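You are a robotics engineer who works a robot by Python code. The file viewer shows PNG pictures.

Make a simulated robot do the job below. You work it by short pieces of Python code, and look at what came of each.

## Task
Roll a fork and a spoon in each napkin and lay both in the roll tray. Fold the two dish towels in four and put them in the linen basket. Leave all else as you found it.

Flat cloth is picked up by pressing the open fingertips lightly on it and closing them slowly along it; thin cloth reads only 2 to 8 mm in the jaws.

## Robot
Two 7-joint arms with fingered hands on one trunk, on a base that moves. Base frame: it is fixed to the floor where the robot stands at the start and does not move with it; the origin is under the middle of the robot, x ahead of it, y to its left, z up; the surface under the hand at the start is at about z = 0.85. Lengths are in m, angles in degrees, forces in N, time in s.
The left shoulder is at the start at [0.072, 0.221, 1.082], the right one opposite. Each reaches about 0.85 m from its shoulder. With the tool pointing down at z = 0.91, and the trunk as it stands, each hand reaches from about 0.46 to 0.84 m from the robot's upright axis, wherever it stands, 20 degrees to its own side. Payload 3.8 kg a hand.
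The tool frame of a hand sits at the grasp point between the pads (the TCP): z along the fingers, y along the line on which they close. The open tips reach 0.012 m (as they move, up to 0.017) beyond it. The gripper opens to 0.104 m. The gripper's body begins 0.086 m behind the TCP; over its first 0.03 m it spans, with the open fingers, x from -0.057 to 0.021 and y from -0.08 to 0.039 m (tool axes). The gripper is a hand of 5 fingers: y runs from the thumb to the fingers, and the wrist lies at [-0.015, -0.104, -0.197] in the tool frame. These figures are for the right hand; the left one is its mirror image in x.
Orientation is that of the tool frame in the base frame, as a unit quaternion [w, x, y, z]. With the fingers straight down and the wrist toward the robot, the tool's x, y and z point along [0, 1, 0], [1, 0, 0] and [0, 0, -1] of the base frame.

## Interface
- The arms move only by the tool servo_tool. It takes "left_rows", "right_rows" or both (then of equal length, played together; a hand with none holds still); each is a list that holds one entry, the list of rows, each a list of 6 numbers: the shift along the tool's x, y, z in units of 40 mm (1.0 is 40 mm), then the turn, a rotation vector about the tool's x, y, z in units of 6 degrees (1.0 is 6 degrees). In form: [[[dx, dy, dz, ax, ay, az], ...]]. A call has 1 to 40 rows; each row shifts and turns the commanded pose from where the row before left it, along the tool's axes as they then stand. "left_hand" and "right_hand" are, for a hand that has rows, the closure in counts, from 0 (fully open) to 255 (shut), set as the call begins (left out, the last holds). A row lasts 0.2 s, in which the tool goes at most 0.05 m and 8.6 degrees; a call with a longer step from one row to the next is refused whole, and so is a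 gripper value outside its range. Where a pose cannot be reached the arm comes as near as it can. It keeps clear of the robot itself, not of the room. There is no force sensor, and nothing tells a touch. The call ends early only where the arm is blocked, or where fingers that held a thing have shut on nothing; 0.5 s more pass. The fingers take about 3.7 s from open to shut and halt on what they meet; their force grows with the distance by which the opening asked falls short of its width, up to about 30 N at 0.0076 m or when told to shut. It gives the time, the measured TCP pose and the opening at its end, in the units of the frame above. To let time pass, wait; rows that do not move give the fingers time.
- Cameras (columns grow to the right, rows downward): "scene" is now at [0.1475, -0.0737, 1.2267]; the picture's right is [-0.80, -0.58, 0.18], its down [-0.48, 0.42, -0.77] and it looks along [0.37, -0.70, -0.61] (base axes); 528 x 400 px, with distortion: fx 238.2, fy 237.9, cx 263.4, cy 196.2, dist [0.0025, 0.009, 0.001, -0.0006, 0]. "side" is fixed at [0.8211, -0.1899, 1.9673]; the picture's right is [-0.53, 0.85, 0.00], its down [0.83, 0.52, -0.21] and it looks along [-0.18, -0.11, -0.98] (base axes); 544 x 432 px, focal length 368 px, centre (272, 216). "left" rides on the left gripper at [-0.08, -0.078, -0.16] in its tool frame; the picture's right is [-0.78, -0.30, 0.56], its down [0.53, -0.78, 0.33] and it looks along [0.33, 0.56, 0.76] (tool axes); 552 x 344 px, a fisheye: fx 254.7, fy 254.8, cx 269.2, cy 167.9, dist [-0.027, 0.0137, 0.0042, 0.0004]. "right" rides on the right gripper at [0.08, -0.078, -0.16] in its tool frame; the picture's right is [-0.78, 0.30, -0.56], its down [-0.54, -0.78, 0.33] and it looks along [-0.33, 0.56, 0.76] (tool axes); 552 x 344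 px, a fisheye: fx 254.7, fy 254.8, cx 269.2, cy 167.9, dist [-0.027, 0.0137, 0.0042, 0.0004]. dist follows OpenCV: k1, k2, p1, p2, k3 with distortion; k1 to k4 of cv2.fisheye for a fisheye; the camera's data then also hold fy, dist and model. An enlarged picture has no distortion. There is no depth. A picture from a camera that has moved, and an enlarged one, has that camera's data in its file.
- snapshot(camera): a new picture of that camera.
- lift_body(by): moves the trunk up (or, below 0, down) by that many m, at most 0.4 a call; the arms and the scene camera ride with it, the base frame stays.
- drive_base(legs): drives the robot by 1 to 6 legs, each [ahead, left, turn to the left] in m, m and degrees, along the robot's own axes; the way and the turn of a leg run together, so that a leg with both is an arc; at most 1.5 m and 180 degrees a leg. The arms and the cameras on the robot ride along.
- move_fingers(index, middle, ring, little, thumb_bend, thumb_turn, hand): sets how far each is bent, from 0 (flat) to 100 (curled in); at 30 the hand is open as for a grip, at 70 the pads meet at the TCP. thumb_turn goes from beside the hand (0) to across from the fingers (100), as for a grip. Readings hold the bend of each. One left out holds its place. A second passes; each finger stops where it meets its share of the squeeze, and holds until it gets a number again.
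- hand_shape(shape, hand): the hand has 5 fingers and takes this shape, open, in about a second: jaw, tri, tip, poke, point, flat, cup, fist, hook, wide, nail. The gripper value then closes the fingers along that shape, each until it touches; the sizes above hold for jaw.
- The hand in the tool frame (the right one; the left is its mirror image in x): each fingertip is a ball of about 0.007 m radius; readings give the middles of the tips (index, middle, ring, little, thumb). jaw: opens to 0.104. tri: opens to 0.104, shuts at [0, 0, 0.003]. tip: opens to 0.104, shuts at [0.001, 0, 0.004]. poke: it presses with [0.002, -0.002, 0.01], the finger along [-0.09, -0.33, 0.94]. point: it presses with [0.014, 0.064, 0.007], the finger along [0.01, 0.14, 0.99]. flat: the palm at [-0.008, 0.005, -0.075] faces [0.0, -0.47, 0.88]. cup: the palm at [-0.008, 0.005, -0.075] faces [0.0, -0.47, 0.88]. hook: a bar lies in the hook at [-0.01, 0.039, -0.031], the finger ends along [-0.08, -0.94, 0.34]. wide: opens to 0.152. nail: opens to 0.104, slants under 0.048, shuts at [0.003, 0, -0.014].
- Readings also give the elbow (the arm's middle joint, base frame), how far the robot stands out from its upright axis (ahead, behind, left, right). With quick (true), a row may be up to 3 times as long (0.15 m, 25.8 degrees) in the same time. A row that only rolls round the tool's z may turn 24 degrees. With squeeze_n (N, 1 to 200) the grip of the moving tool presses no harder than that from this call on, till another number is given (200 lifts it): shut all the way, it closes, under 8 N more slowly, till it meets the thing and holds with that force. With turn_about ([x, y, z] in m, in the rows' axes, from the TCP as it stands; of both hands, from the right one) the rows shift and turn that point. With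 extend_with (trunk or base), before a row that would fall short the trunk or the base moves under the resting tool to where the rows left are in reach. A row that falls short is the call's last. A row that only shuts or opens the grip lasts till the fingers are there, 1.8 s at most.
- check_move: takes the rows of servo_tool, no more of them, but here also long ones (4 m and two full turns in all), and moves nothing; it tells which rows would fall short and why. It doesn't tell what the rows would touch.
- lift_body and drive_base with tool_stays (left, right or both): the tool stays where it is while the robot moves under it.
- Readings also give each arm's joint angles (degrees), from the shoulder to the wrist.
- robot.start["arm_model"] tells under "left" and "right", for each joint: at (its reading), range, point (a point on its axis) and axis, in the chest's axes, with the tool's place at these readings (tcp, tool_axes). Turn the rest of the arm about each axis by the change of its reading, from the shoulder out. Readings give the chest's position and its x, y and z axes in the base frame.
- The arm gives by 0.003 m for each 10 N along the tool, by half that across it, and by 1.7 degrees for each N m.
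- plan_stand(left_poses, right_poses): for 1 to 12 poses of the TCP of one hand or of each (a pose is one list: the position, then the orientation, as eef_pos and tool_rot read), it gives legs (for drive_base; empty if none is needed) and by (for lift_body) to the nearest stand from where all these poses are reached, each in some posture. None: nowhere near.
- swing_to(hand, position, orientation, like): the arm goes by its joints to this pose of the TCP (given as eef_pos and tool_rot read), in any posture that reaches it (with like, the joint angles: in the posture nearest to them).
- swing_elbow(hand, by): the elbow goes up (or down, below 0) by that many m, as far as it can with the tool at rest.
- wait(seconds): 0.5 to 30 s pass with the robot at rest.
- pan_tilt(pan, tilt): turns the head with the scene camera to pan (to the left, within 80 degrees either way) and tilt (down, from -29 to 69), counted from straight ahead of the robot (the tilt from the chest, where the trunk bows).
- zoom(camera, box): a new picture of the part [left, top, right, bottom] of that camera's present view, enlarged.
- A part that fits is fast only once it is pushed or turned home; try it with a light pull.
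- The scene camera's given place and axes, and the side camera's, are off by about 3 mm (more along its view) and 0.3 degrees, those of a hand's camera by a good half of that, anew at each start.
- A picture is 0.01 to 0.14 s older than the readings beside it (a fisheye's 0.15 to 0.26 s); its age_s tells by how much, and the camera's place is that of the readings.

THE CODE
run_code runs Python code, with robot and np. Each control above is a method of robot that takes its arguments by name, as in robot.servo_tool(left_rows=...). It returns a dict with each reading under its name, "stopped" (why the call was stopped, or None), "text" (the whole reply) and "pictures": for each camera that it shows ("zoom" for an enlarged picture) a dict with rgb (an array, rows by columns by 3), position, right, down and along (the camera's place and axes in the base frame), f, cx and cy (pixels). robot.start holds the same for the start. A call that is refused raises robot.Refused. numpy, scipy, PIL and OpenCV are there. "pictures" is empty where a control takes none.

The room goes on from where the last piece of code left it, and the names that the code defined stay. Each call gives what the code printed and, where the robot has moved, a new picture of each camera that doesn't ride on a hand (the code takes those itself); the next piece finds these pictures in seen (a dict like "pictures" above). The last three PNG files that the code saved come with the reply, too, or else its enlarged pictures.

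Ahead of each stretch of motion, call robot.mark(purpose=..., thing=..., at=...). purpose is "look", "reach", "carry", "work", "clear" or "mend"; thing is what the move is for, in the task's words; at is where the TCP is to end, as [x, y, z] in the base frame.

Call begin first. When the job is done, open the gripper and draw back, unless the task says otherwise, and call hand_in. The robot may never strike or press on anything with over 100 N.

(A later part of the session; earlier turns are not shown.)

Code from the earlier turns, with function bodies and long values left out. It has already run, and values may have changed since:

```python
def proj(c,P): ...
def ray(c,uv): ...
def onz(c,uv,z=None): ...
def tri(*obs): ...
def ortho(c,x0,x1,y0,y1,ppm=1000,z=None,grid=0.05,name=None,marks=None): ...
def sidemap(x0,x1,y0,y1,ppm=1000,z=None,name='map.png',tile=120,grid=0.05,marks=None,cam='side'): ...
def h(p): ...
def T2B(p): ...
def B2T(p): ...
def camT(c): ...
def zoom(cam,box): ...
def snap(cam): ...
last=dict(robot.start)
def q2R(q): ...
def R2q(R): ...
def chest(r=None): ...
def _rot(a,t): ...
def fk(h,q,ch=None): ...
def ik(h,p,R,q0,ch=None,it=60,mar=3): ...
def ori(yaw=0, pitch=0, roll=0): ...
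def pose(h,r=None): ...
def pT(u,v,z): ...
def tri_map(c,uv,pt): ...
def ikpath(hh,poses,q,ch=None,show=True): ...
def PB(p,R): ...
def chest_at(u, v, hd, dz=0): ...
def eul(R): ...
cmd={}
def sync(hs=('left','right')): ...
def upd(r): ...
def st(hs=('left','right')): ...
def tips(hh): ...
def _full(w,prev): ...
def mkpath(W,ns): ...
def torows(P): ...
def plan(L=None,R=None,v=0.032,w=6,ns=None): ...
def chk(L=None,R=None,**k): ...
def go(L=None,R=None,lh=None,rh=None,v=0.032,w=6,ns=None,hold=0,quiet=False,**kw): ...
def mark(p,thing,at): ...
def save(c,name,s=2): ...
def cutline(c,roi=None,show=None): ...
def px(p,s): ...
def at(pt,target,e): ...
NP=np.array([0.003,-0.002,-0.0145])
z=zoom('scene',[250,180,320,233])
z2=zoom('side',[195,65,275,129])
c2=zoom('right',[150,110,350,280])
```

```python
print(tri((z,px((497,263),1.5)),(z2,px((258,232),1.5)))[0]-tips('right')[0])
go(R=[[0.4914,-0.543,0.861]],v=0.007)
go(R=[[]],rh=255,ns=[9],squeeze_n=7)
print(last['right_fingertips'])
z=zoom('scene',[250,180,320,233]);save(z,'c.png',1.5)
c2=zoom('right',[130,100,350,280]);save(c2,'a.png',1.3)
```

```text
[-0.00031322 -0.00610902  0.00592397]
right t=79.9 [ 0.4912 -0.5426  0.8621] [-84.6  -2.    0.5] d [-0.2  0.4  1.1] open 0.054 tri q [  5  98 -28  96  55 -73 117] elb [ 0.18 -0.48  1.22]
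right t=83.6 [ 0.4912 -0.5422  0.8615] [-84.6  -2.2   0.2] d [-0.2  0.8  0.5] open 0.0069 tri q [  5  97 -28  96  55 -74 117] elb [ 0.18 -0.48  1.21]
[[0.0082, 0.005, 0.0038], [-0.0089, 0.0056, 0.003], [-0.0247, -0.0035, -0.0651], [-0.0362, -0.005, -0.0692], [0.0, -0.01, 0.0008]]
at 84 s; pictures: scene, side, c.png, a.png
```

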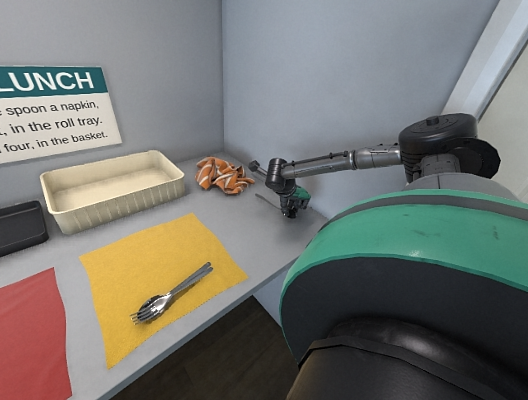

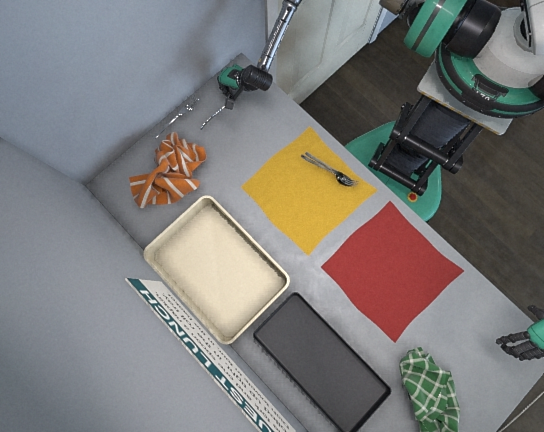

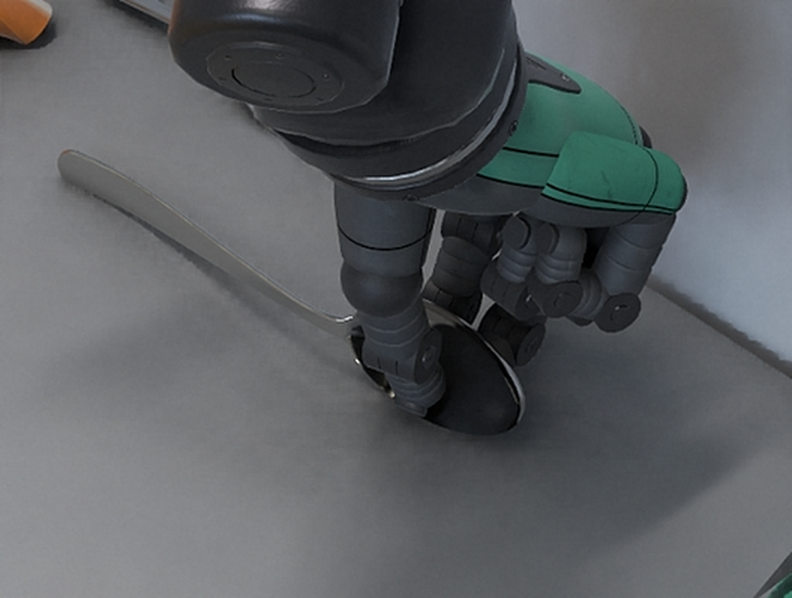

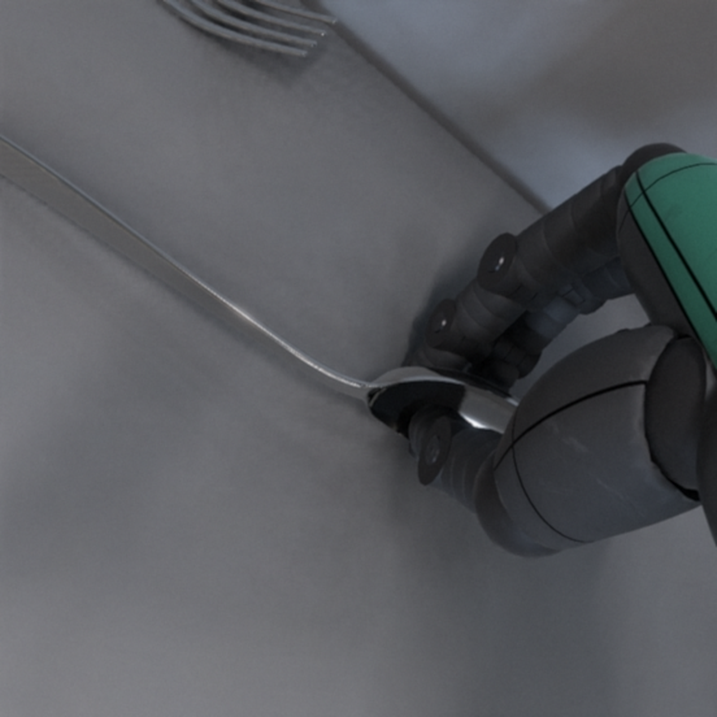

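```python
mark('carry','spoon',[0.485,0.148,0.866])
go(R=[[0.4914,-0.540,0.885],[0.488,-0.515,0.915,-78,0]],v=[0.007,0.014])
print(last['right_fingertips'])
z2=zoom('side',[175,60,285,147]);save(z2,'b.png',1.5)
c2=snap('right');save(c2,'a.png',1.6)
chk(R=[[0.47,-0.25,0.955,-35,6],[0.48,0.09,0.94,0,12],[0.485,0.148,0.895,4,12]],v=0.026,w=4.5)
```

```text
right t=85.4 [ 0.4876 -0.5139  0.9147] [-77.9   0.1   0.2] d [-0.4  1.1 -0.3] open 0.0 tri q [  8 110 -32 105  64 -68 114] elb [ 0.17 -0.47  1.28]
[[0.0075, 0.0044, 0.0044], [-0.0085, 0.0035, 0.0036], [-0.0247, -0.0035, -0.0651], [-0.0361, -0.0045, -0.0713], [0.002, -0.01, 0.0035]]
rows 27
every row is in reach
right fingertips at the last pose, as now bent (base frame): [[0.509, 0.04, 0.89], [0.506, 0.023, 0.89], [0.51, 0.006, 0.959], [0.508, -0.005, 0.965], [0.495, 0.035, 0.894]]
at 85 s; pictures: scene, side, b.png, a.png
```

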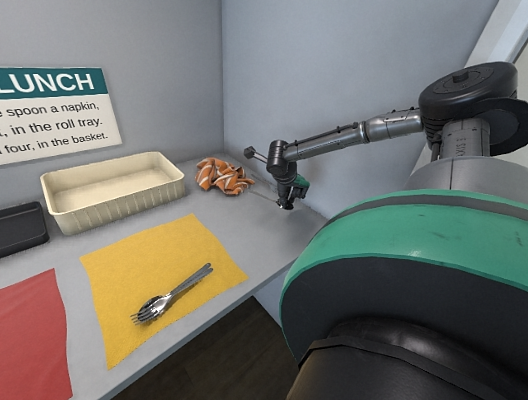

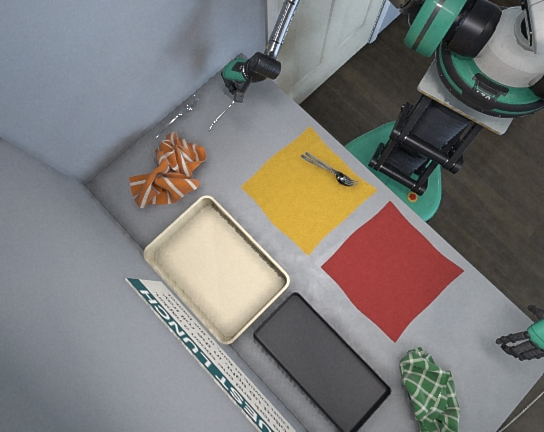

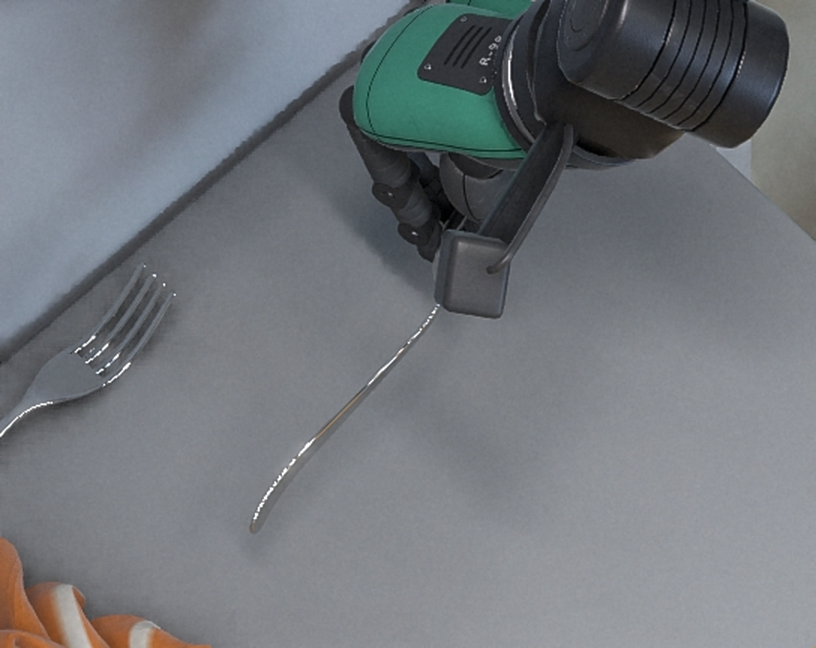

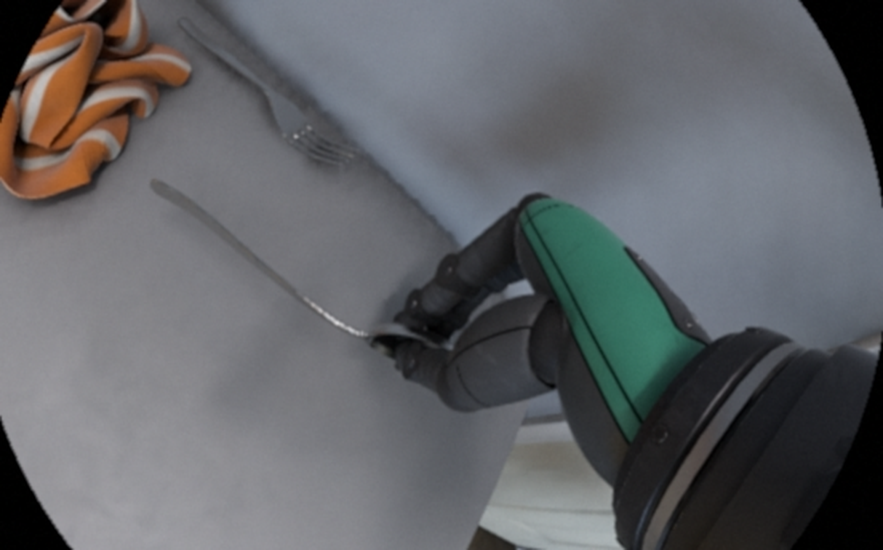

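```python
e=tri((z2,px((253,531),1.5)),(c2,px((153,184),1.6)));print(e)
z=zoom('scene',[235,165,325,233]);save(z,'c.png',1.5)
```

```text
(array([ 0.63502295, -0.48501368,  0.89791058]), array([0.0024, 0.0024]))
at 85 s; pictures: c.png
```

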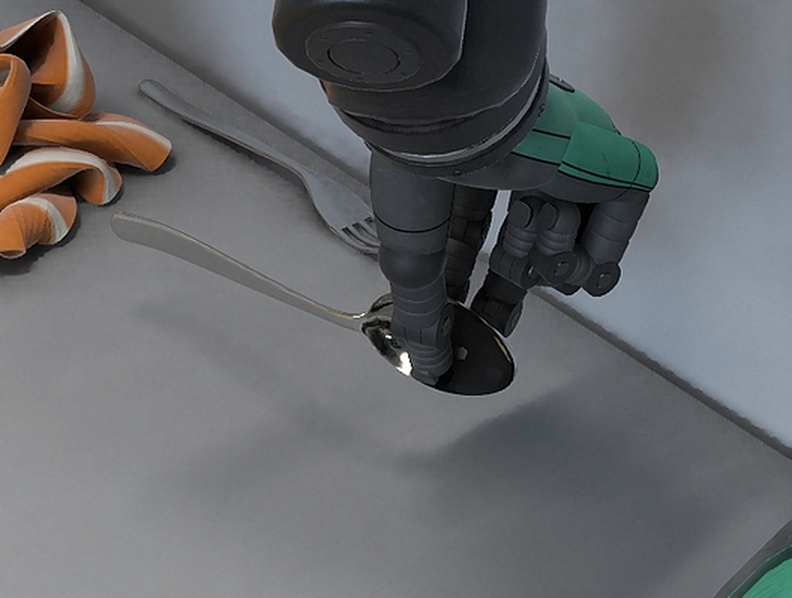

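```python
r=upd(robot.pan_tilt(pan=-15,tilt=45))
go(R=[[0.475,-0.25,0.955,-35,6],[0.483,0.09,0.94,2,12],[0.486,0.148,0.895,6,12]],v=0.026,w=4.5)
print(last['right_fingertips'])
z2=zoom('side',[350,200,460,287]);save(z2,'b.png',1.5)
c2=snap('right');save(c2,'a.png',1.6)
```

```text
right t=94.1 [0.4848 0.1487 0.8947] [ 6.1 12.  -0.2] d [-1.2  0.7 -0.3] open 0.0 tri q [ 73  16 -77  90  44 -90  76] elb [ 0.36 -0.19  1.09]
[[0.0082, 0.0026, 0.0038], [-0.0094, 0.0032, 0.0036], [-0.0247, -0.0035, -0.0651], [-0.0361, -0.0045, -0.0713], [0.002, -0.01, 0.0035]]
at 94 s; pictures: scene, side, b.png, a.png
```

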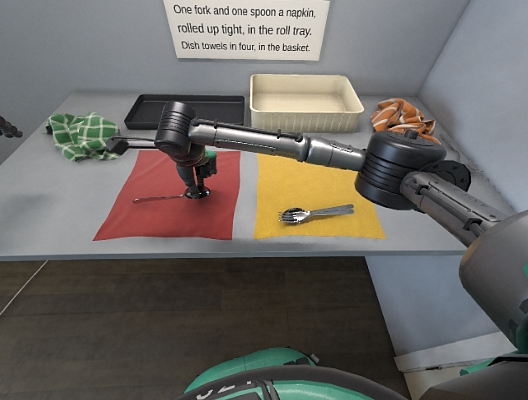

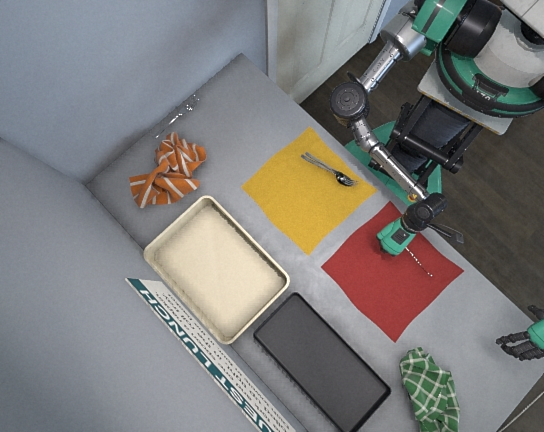

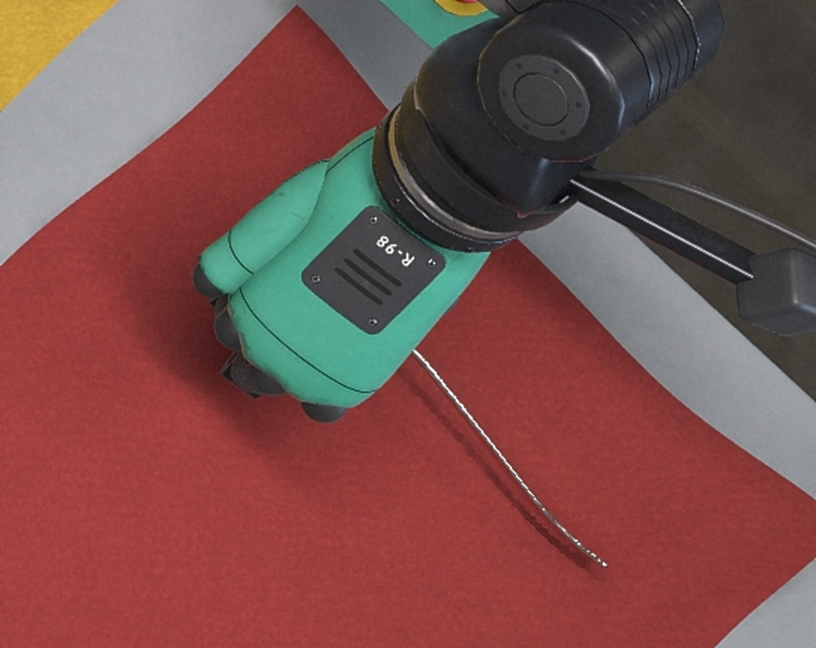

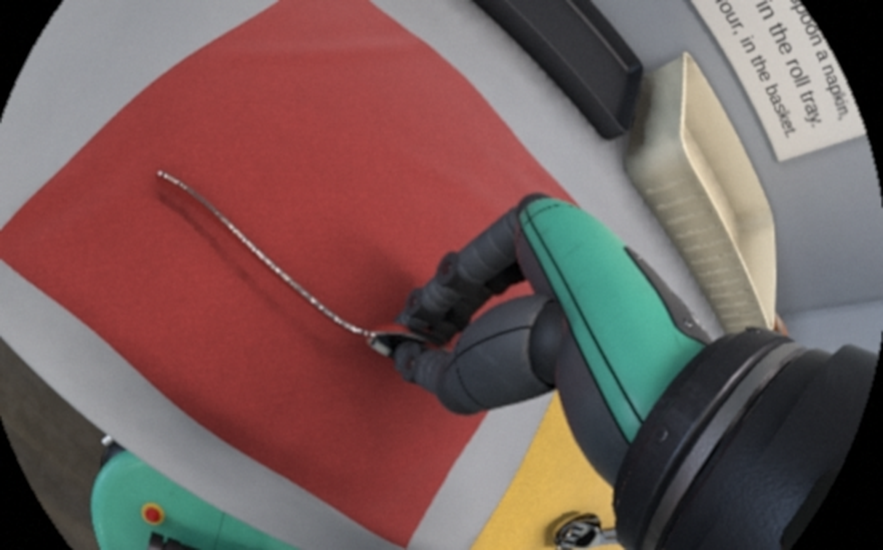

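```python
e=tri((z2,px((606,566),1.5)),(c2,px((159,173),1.6)));print(e)
go(R=[[0.485,0.149,0.8665,7,12]],v=0.008)
mark('clear','spoon',[0.49,0.14,0.92])
go(R=[[0.488,0.149,0.870,7,6],[0.491,0.149,0.877,7,2]],rh=130,ns=[5,4],squeeze_n=30,quiet=True)
go(R=[[0.492,0.146,0.905,5,0],[0.495,0.11,0.93,0,0]],v=0.018)
m=sidemap(0.35,0.56,0.02,0.38,ppm=2500,tile=92,name='m2.png',z=0.868,grid=0.02)
z=zoom('scene',[100,160,240,266]);save(z,'c.png',1.5)
```

```text
(array([0.47175576, 0.29752844, 0.87736374]), array([0.0021, 0.0021]))
right t=95.4 [0.4838 0.1494 0.8663] [ 7.1 11.9 -0.1] d [-1.2  0.4 -0.2] open 0.0 tri q [ 71  16 -79  88  42 -87  76] elb [ 0.36 -0.19  1.08]
right t=99.2 [0.4939 0.1111 0.9301] [ 0.3 -0.2  0.1] d [-1.1  1.1  0.1] open 0.0506 tri q [ 74  23 -78 104  34 -96  86] elb [ 0.36 -0.23  1.1 ]
at 99 s; pictures: scene, side, m2.png, c.png
```

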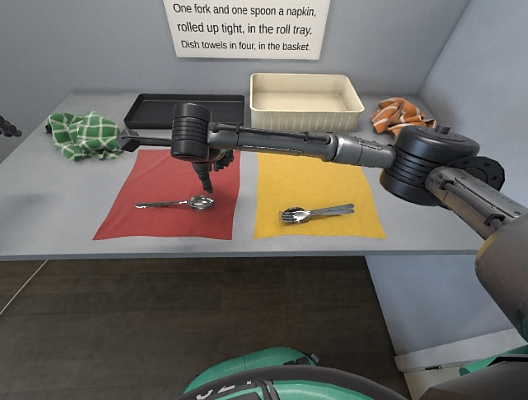

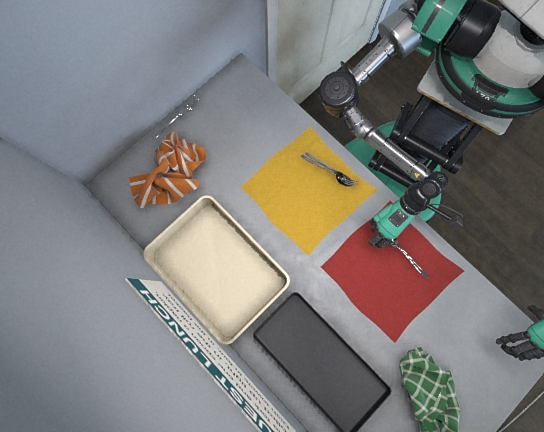

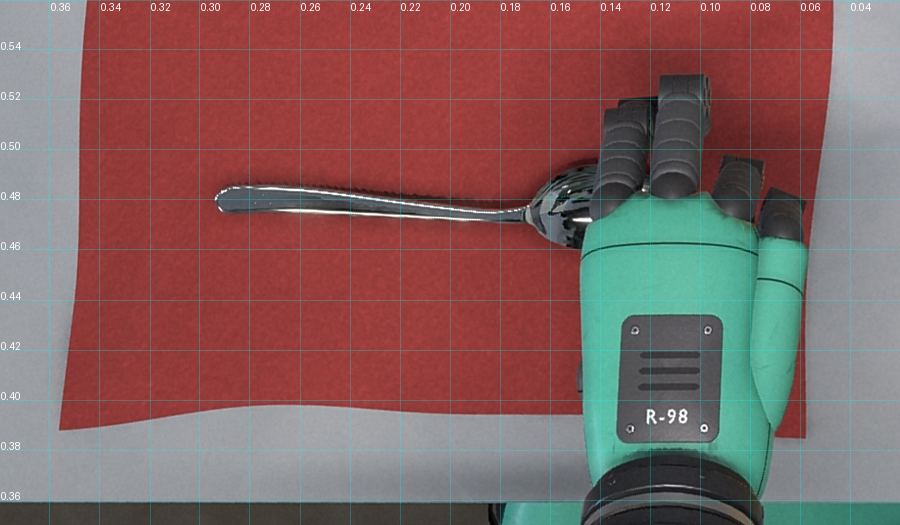

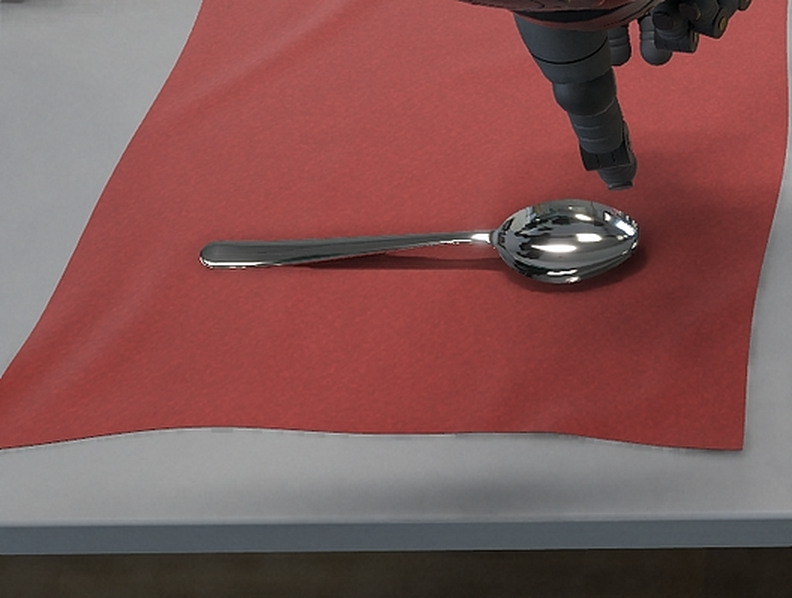

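```python
PT=np.array([0.014,0.064,0.007])
mark('reach','fork',at(PT,[0.634,-0.612,0.855],(-75,0,0)))
r=upd(robot.hand_shape(shape='point',hand='right'));print(last['right_fingertips'])
W=[[0.52,-0.25,0.965,-35,0,0],at(PT,[0.625,-0.585,0.915],(-72,0,0)),at(PT,[0.634,-0.612,0.875],(-75,0,0))]
chk(R=W,v=[0.038,0.034,0.012])
```

```text
[[0.014, 0.0641, -0.0015], [-0.0101, -0.008, -0.0524], [-0.0247, -0.0115, -0.0571], [-0.0368, -0.011, -0.0605], [0.0187, 0.0324, -0.0272]]
rows 23
every row is in reach
right fingertips at the last pose, as now bent (base frame): [[0.475, -0.741, 0.883], [0.449, -0.67, 0.934], [0.434, -0.667, 0.939], [0.422, -0.668, 0.942], [0.479, -0.71, 0.909]]
at 101 s; pictures: scene, side
```

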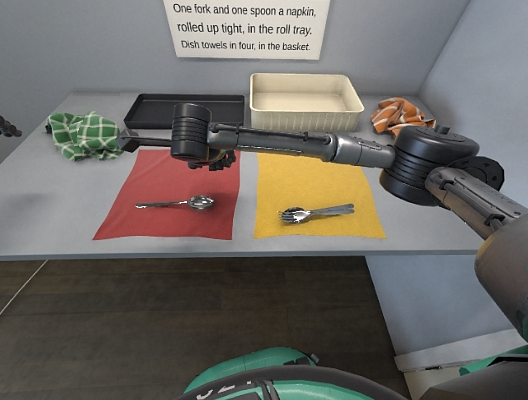

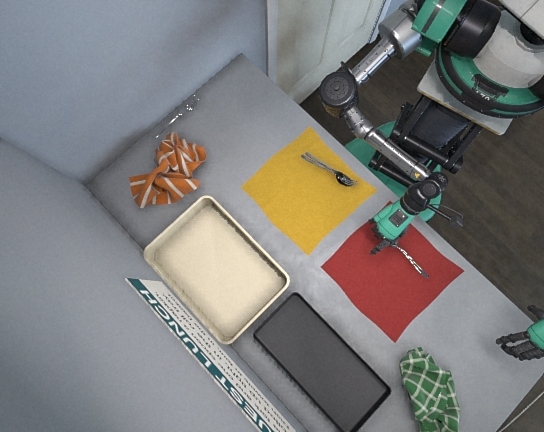

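```python
go(R=W,v=[0.038,0.034,0.012])
print(tips('right').round(4))
z=zoom('scene',[400,120,490,188]);save(z,'c.png',1.5)
z2=zoom('side',[150,70,230,134]);save(z2,'b.png',1.5)
c2=zoom('right',[200,60,350,200]);save(c2,'a.png',1.3)
print(proj(z,tips('right')[[0]])*1.5,proj(z2,tips('right')[[0]])*1.5,proj(c2,tips('right')[[0]])*1.3)
```

```text
right t=105.8 [ 0.6039 -0.5528  0.8822] [-74.9   0.1   0.3] d [0.  1.  0.2] open 0.096 point q [ 64  76 -69  68  49 -74  89] elb [ 0.24 -0.45  1.15]
[[ 0.633  -0.6098  0.8828]
 [ 0.5922 -0.5483  0.9388]
 [ 0.5766 -0.5496  0.9455]
 [ 0.5648 -0.5529  0.9488]
 [ 0.6294 -0.5778  0.9093]]
[[613.24761463 312.56200915]] [[355.13002302 381.89364692]] [[352.77193466 442.9417421 ]]
at 106 s; pictures: scene, side, c.png, b.png, a.png
```

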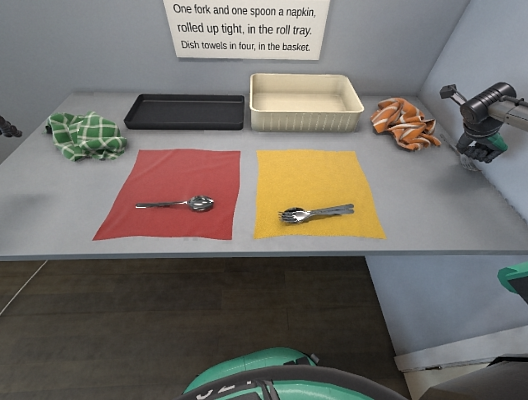

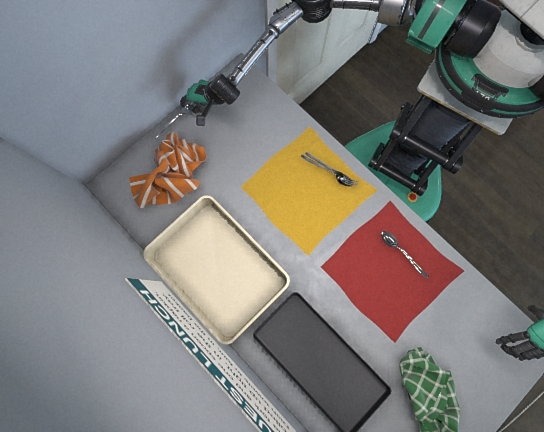

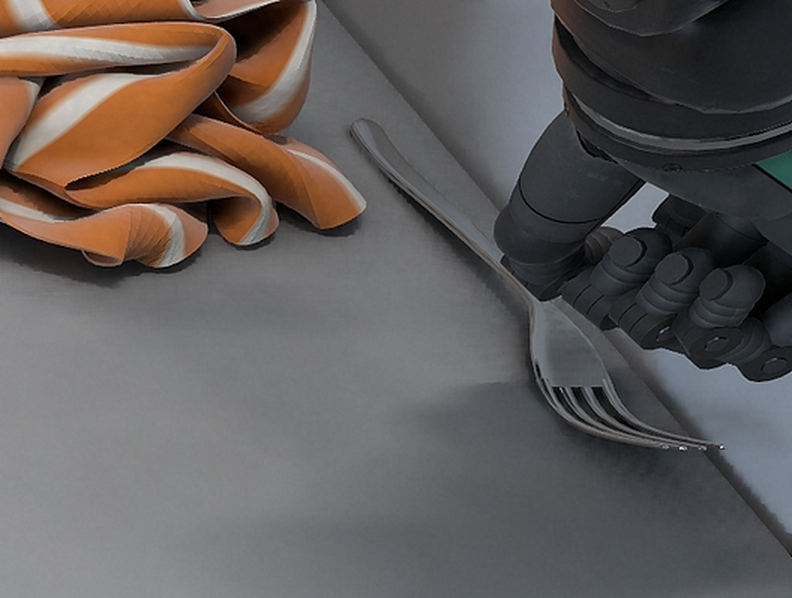

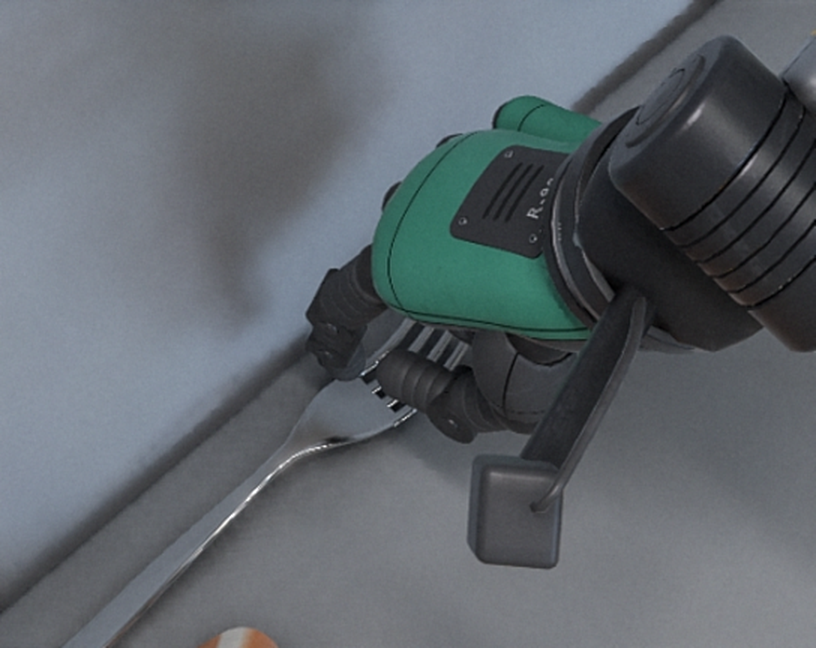

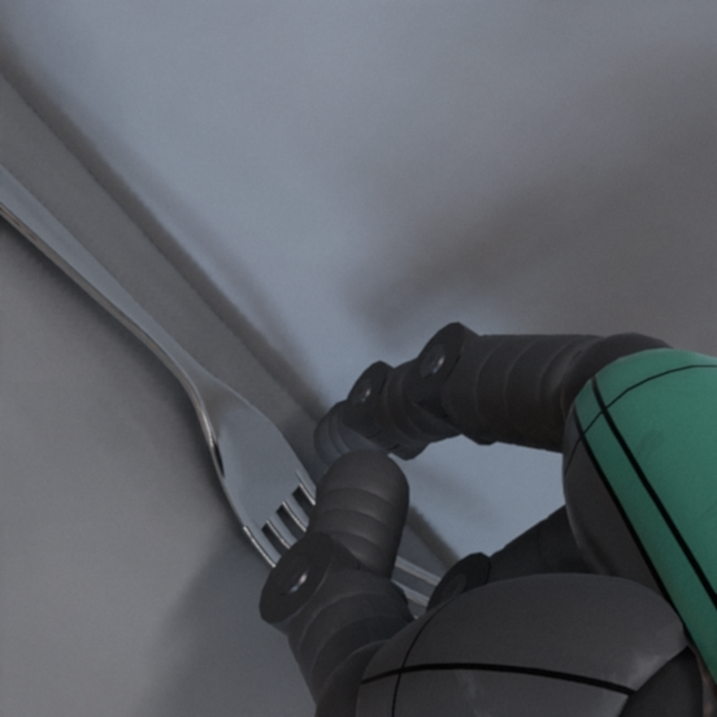

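```python
ft=onz(z2,px((343,360),1.5),0.8888);pl=onz(z2,px((342,410),1.5),0.859);print(ft,pl)
dd=pl[:2]-ft[:2];print(dd)
if np.linalg.norm(dd)<0.008:
    go(R=[[cmd['right'][0]+dd[0],cmd['right'][1]+dd[1],0.859]],v=0.006)
    print(tips('right')[0].round(4))
    z2=zoom('side',[150,70,230,134]);save(z2,'b.png',1.5)
```

```text
[ 0.63191067 -0.61467488  0.8888    ] [ 0.63805581 -0.61877909  0.859     ]
[ 0.00614514 -0.00410421]
right t=107.1 [ 0.6102 -0.5564  0.8616] [-74.8  -0.5   0.3] d [0.1 1.5 2.6] open 0.0 point q [ 62  73 -69  64  48 -71  89] elb [ 0.25 -0.45  1.14]
[ 0.6399 -0.6143  0.8634]
at 107 s; pictures: scene, side, b.png
```

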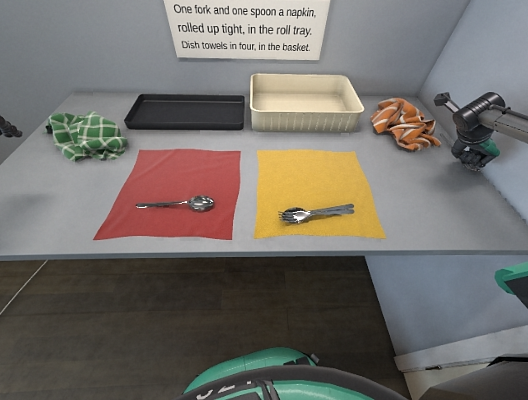

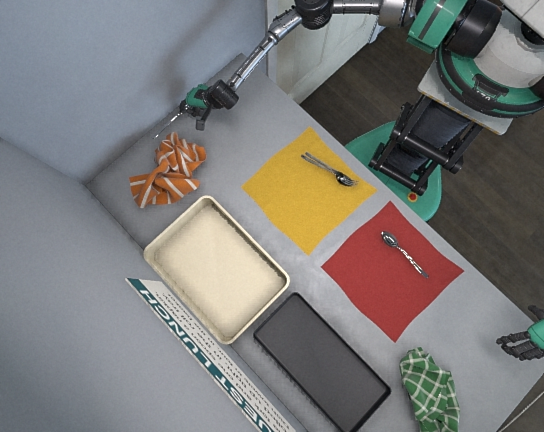

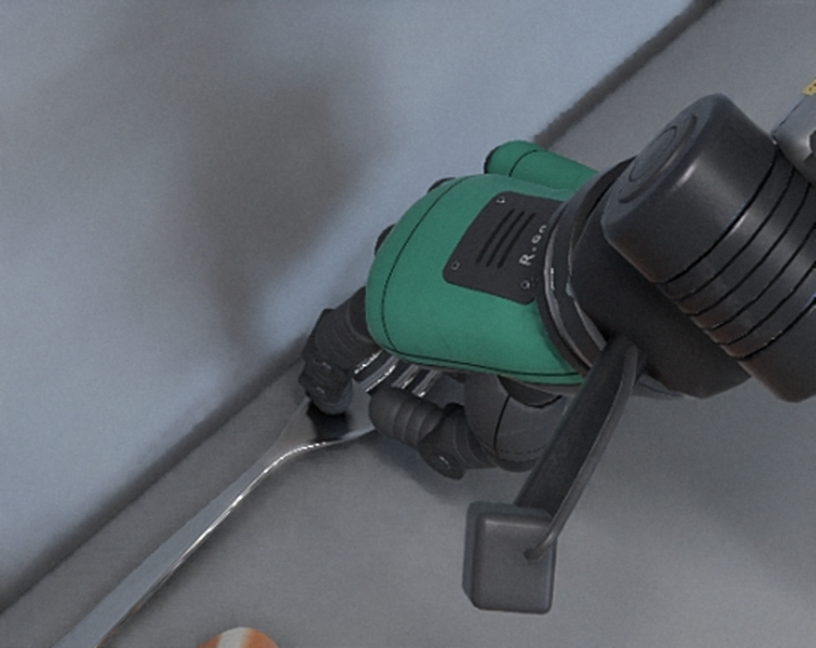

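```python
mark('work','fork',[0.48,-0.495,0.86])
c0=cmd['right'].copy()
go(R=[[c0[0]-0.028,c0[1]+0.038,0.860],[c0[0]-0.06,c0[1]+0.054,0.860]],v=0.011)
print(tips('right')[0].round(4))
z2=zoom('side',[150,70,250,149]);save(z2,'b.png',1.5)
```

```text
right t=109.4 [ 0.5498 -0.5034  0.8601] [-74.8  -0.1  -0. ] d [-0.2  0.5  0.1] open 0.096 point q [ 57  84 -70  89  48 -77 104] elb [ 0.2  -0.47  1.16]
[ 0.5798 -0.5603  0.8604]
at 109 s; pictures: scene, side, b.png
```

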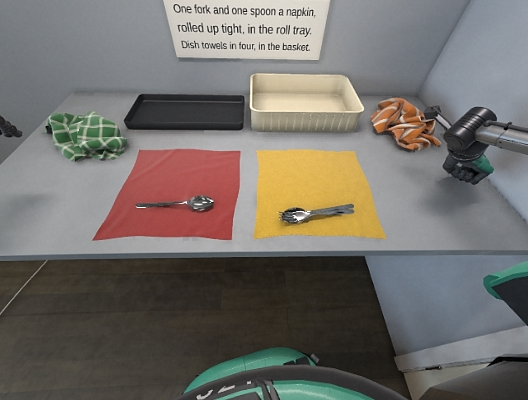

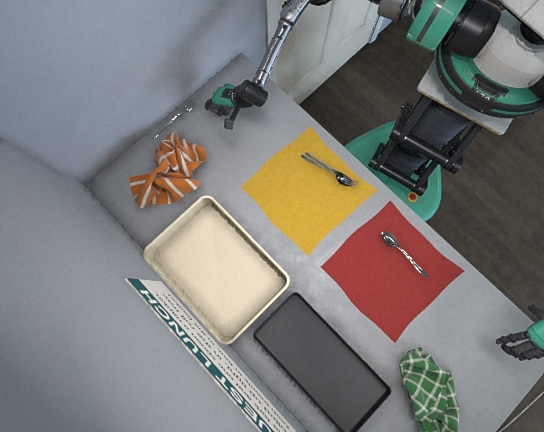

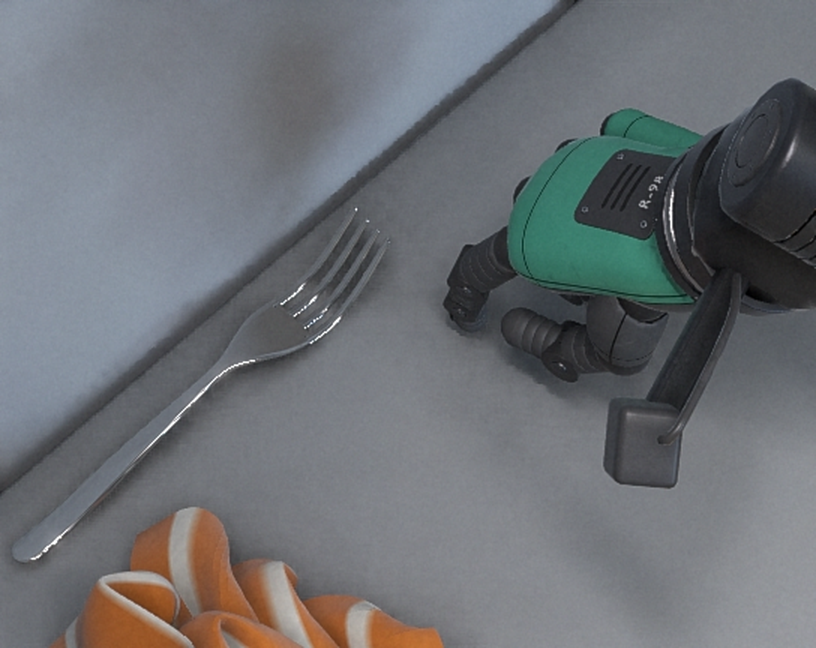

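```python
nk=onz(z2,px((226,366),1.5),0.864);en=onz(z2,px((16,553),1.5),0.858);hd=onz(z2,px((293,318),1.5),0.858);print(nk,en,hd)
wl=onz(z2,px((200,312),1.5),0.855);print('table edge',wl)
IC=np.array([0.014,0.0641,-0.0015]);e=(-78,0,0)
tg=np.array([nk[0]+0.004,nk[1]-0.015+0.005,0.8595]);print(tg)
mark('mend','fork',at(IC,tg,e))
go(R=[at(IC,[0.585,-0.565,0.882],(-76,0,0)),at(IC,[tg[0]-0.006,tg[1]+0.003,0.892],e),at(IC,[tg[0],tg[1],0.876],e)],v=[0.012,0.02,0.008])
print(tips('right')[0].round(4))
z2=zoom('side',[150,75,220,131]);save(z2,'b.png',1.5)
c2=zoom('right',[200,60,350,200]);save(c2,'a.png',1.3)
print(proj(z2,tips('right')[0]-[0,0.005,-0.006])*1.5)
```

```text
[ 0.66221129 -0.61816127  0.864     ] [ 0.77377366 -0.61924565  0.858     ] [ 0.62805862 -0.6184669   0.858     ]
table edge [ 0.65257863 -0.64841287  0.855     ]
[ 0.66621129 -0.62816127  0.8595    ]
right t=111.8 [ 0.6396 -0.5672  0.8745] [-77.9  -0.1  -0.2] d [0.4 1.1 0. ] open 0.096 point q [ 66  64 -64  48  44 -73  82] elb [ 0.28 -0.42  1.13]
[ 0.6665 -0.6257  0.8748]
[[266.93739921 410.01490665]]
at 112 s; pictures: scene, side, b.png, a.png
```

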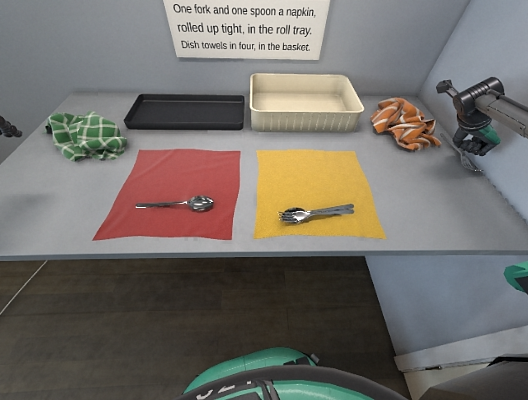

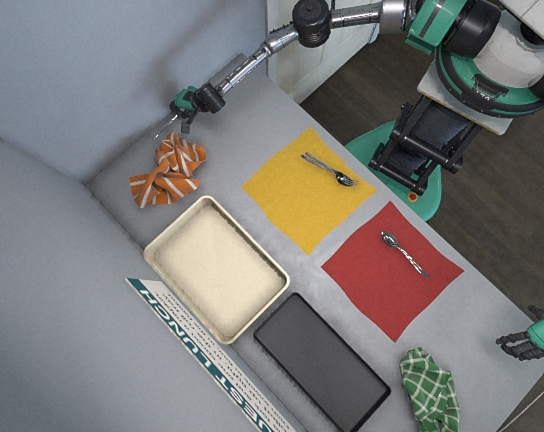

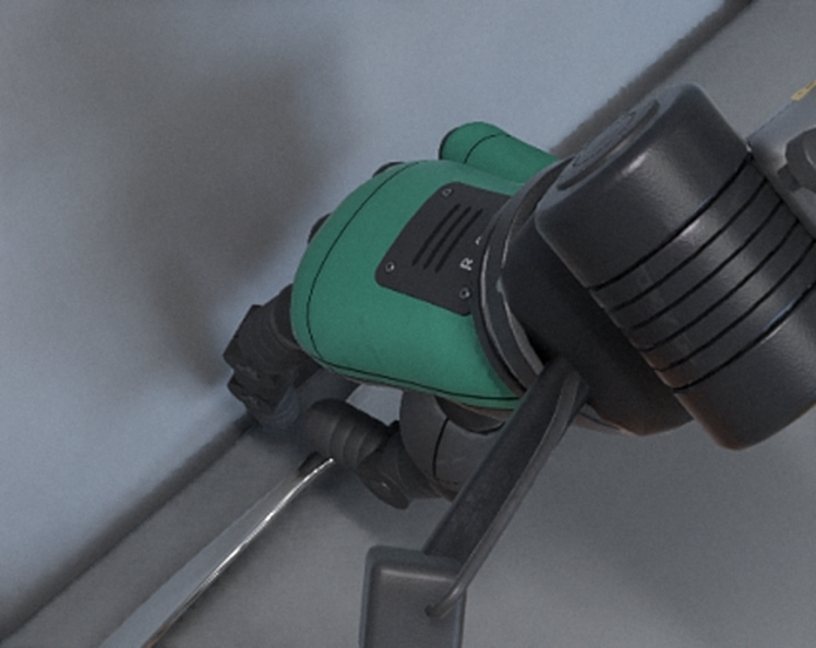

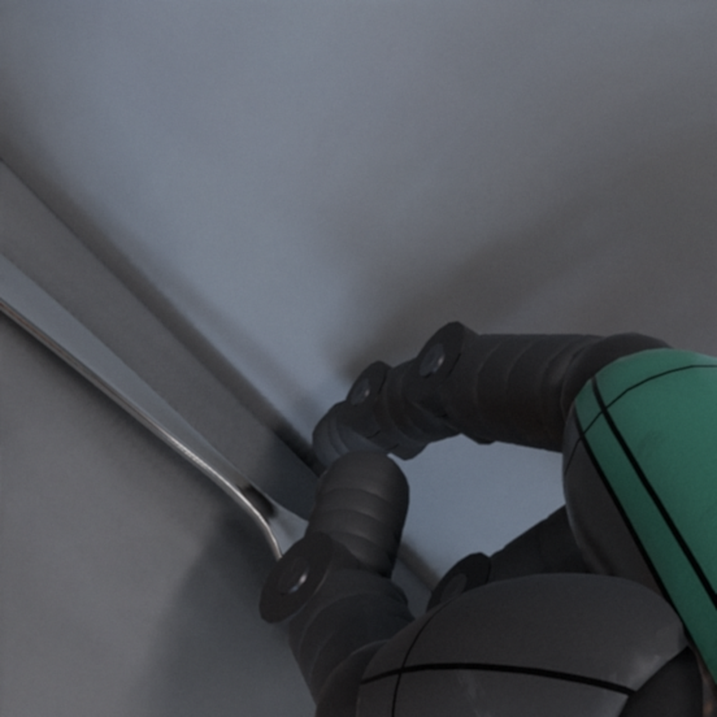

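```python
go(R=[at(IC,[0.667,-0.6285,0.8598],e)],v=0.006)
mark('work','fork',at(IC,[0.61,-0.56,0.86],e))
go(R=[at(IC,[0.654,-0.606,0.8598],e),at(IC,[0.632,-0.580,0.8598],e)],v=0.008)
print(tips('right')[0].round(4))
z2=zoom('side',[150,75,240,146]);save(z2,'b.png',1.5)
c2=zoom('right',[130,30,380,280]);save(c2,'a.png',1.3)
```

```text
right t=112.6 [ 0.6405 -0.5678  0.8586] [-77.9  -0.1  -0.1] d [0.5 0.9 0.3] open 0.096 point q [ 65  62 -64  46  44 -71  83] elb [ 0.29 -0.41  1.12]
right t=114.7 [ 0.6046 -0.5196  0.8581] [-77.9  -0.2  -0.1] d [-0.4  0.6 -0.2] open 0.096 point q [ 61  72 -68  70  46 -78  96] elb [ 0.25 -0.44  1.14]
[ 0.6315 -0.5781  0.8585]
at 115 s; pictures: scene, side, b.png, a.png
```

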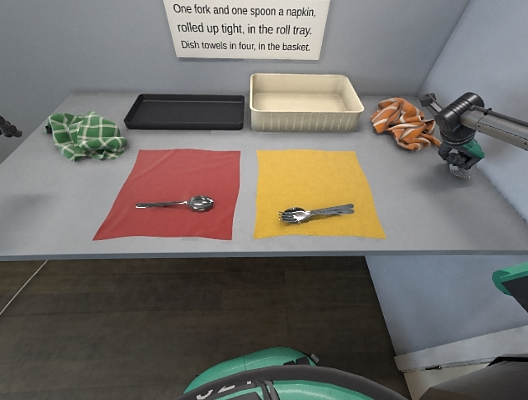

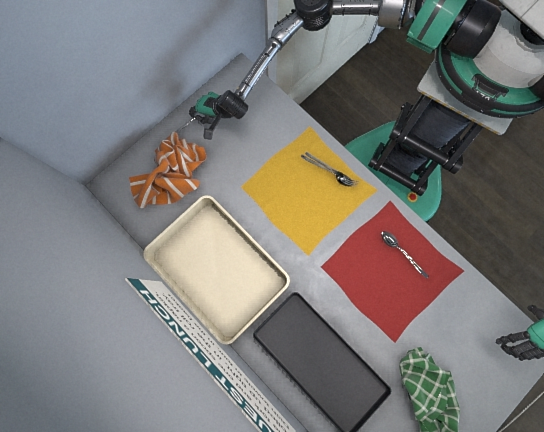

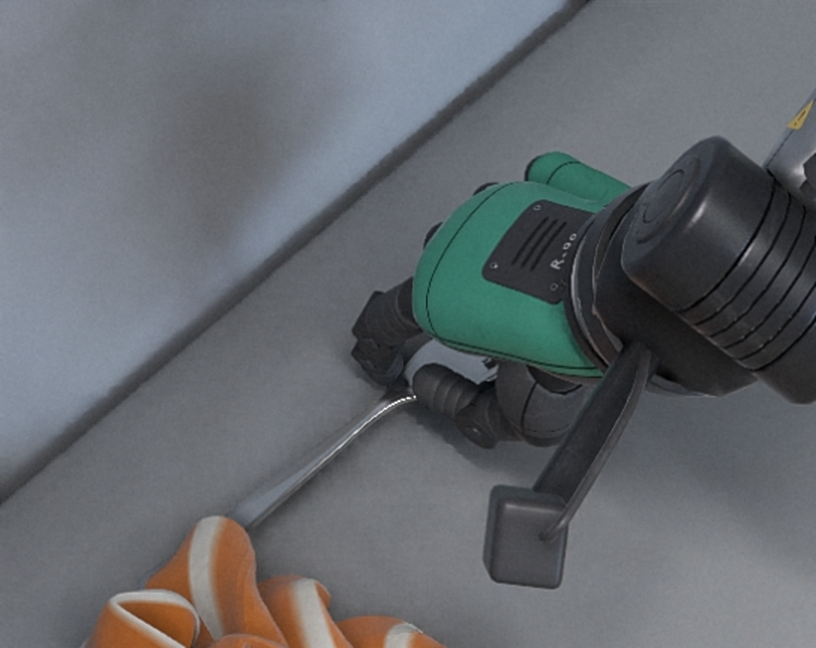

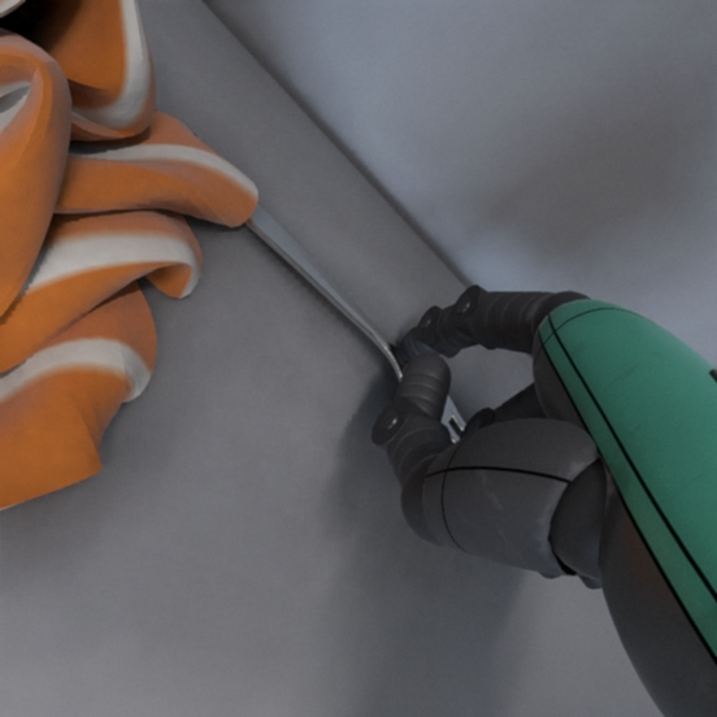

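```python
go(R=[at(IC,[0.575,-0.535,0.8598],e)],v=0.009)
print(tips('right')[0].round(4))
z2=zoom('side',[170,80,260,151]);save(z2,'b.png',1.5)
c2=zoom('right',[130,30,380,280]);save(c2,'a.png',1.3)
```

```text
right t=116.7 [ 0.5476 -0.4745  0.8586] [-77.9  -0.2   0.2] d [-0.4  0.7  0.3] open 0.0 point q [ 56  82 -68  92  47 -82 109] elb [ 0.21 -0.47  1.16]
[ 0.5743 -0.5333  0.8582]
at 117 s; pictures: scene, side, b.png, a.png
```

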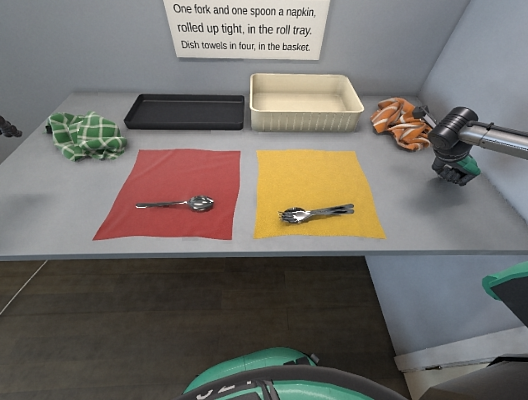

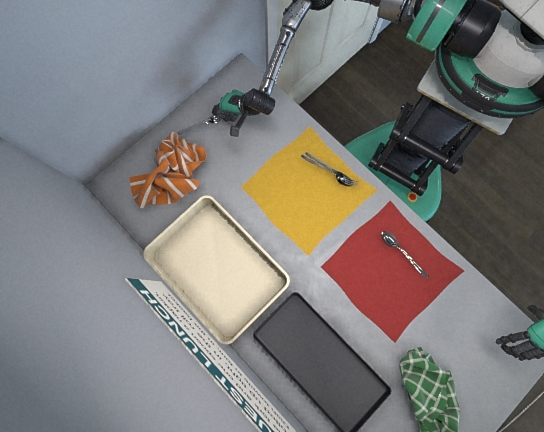

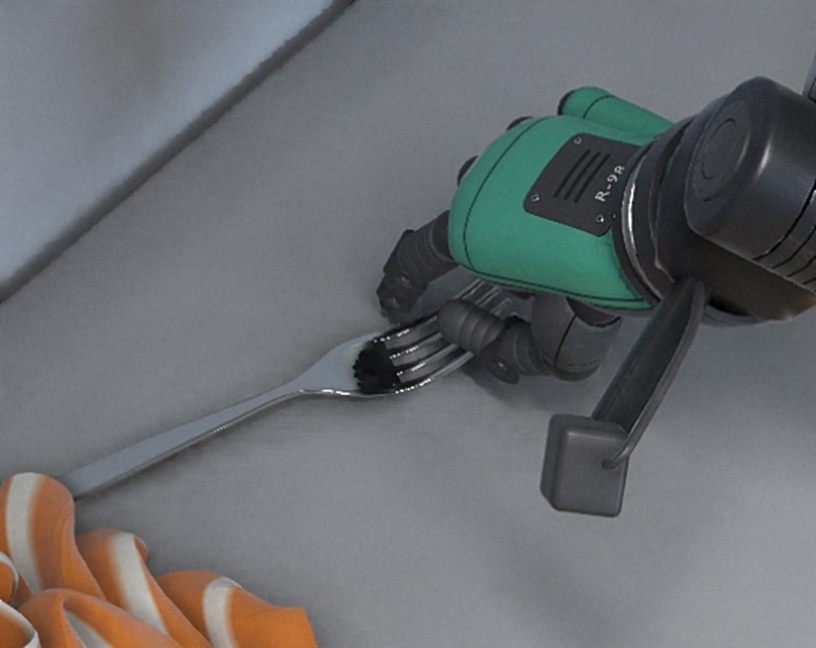

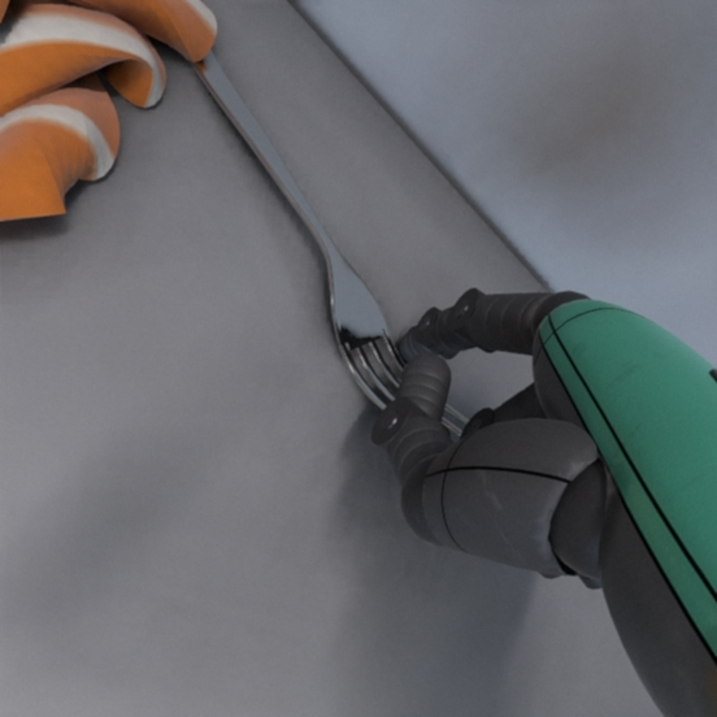

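```python
nk=onz(z2,px((297,388),1.5),0.864);hm=onz(z2,px((75,483),1.5),0.858);hd=onz(z2,px((392,362),1.5),0.858);print(nk,hm,hd)
d=(hm-hd)[:2];yaw=np.degrees(np.arctan2(-d[0],d[1]));d/=np.linalg.norm(d);print(yaw)
g=hd[:2]+d*0.004+[0,0.005];print(g)
NP0=np.array([0.003,0,-0.0145]);e=(yaw,0,0)
mark('reach','fork',at(NP0,[g[0],g[1],0.858],e))
go(R=[[cmd['right'][0]+0.012,cmd['right'][1]-0.010,0.875,-82],[0.578,-0.505,0.90,-95]],v=0.015,quiet=True)
r=upd(robot.hand_shape(shape='nail',hand='right'))
chk(R=[at(NP0,[g[0],g[1],0.885],e),at(NP0,[g[0],g[1],0.858],e)])
go(R=[at(NP0,[g[0],g[1],0.886],e)],rh=168,ns=[10],squeeze_n=30)
print(last['right_fingertips']);print(tips('right').round(4))
z2=zoom('side',[170,80,260,151]);save(z2,'b.png',1.5)
c2=zoom('right',[150,110,350,280]);save(c2,'a.png',1.5)
z=zoom('scene',[390,125,490,201]);save(z,'c.png',1.5)
```

```text
[ 0.62255364 -0.54035811  0.864     ] [ 0.70264242 -0.57157007  0.858     ] [ 0.59011568 -0.52691124  0.858     ]
-111.64679602841679
[ 0.59383358 -0.52338677]
rows 4
every row is in reach
right fingertips at the last pose, as now bent (base frame): [[0.422, -0.691, 0.841], [0.449, -0.636, 0.891], [0.438, -0.623, 0.901], [0.429, -0.616, 0.907], [0.488, -0.597, 0.842]]
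right t=121.5 [ 0.5906 -0.5212  0.8718] [-1.116e+02  2.000e-01 -1.000e-01] d [-0.5  1.1  0.3] open 0.0357 nail q [ 67  61 -66  53  47 -97 115] elb [ 0.29 -0.41  1.12]
[[0.0019, 0.0254, -0.014], [-0.0084, -0.0042, -0.0472], [-0.0253, -0.0068, -0.0553], [-0.0365, -0.0083, -0.0614], [0.0022, -0.025, -0.0147]]
[[ 0.583  -0.5456  0.8857]
 [ 0.5843 -0.5144  0.919 ]
 [ 0.5695 -0.5058  0.9272]
 [ 0.5597 -0.5003  0.9333]
 [ 0.6018 -0.4989  0.8866]]
at 122 s; pictures: scene, side, b.png, a.png, c.png
```

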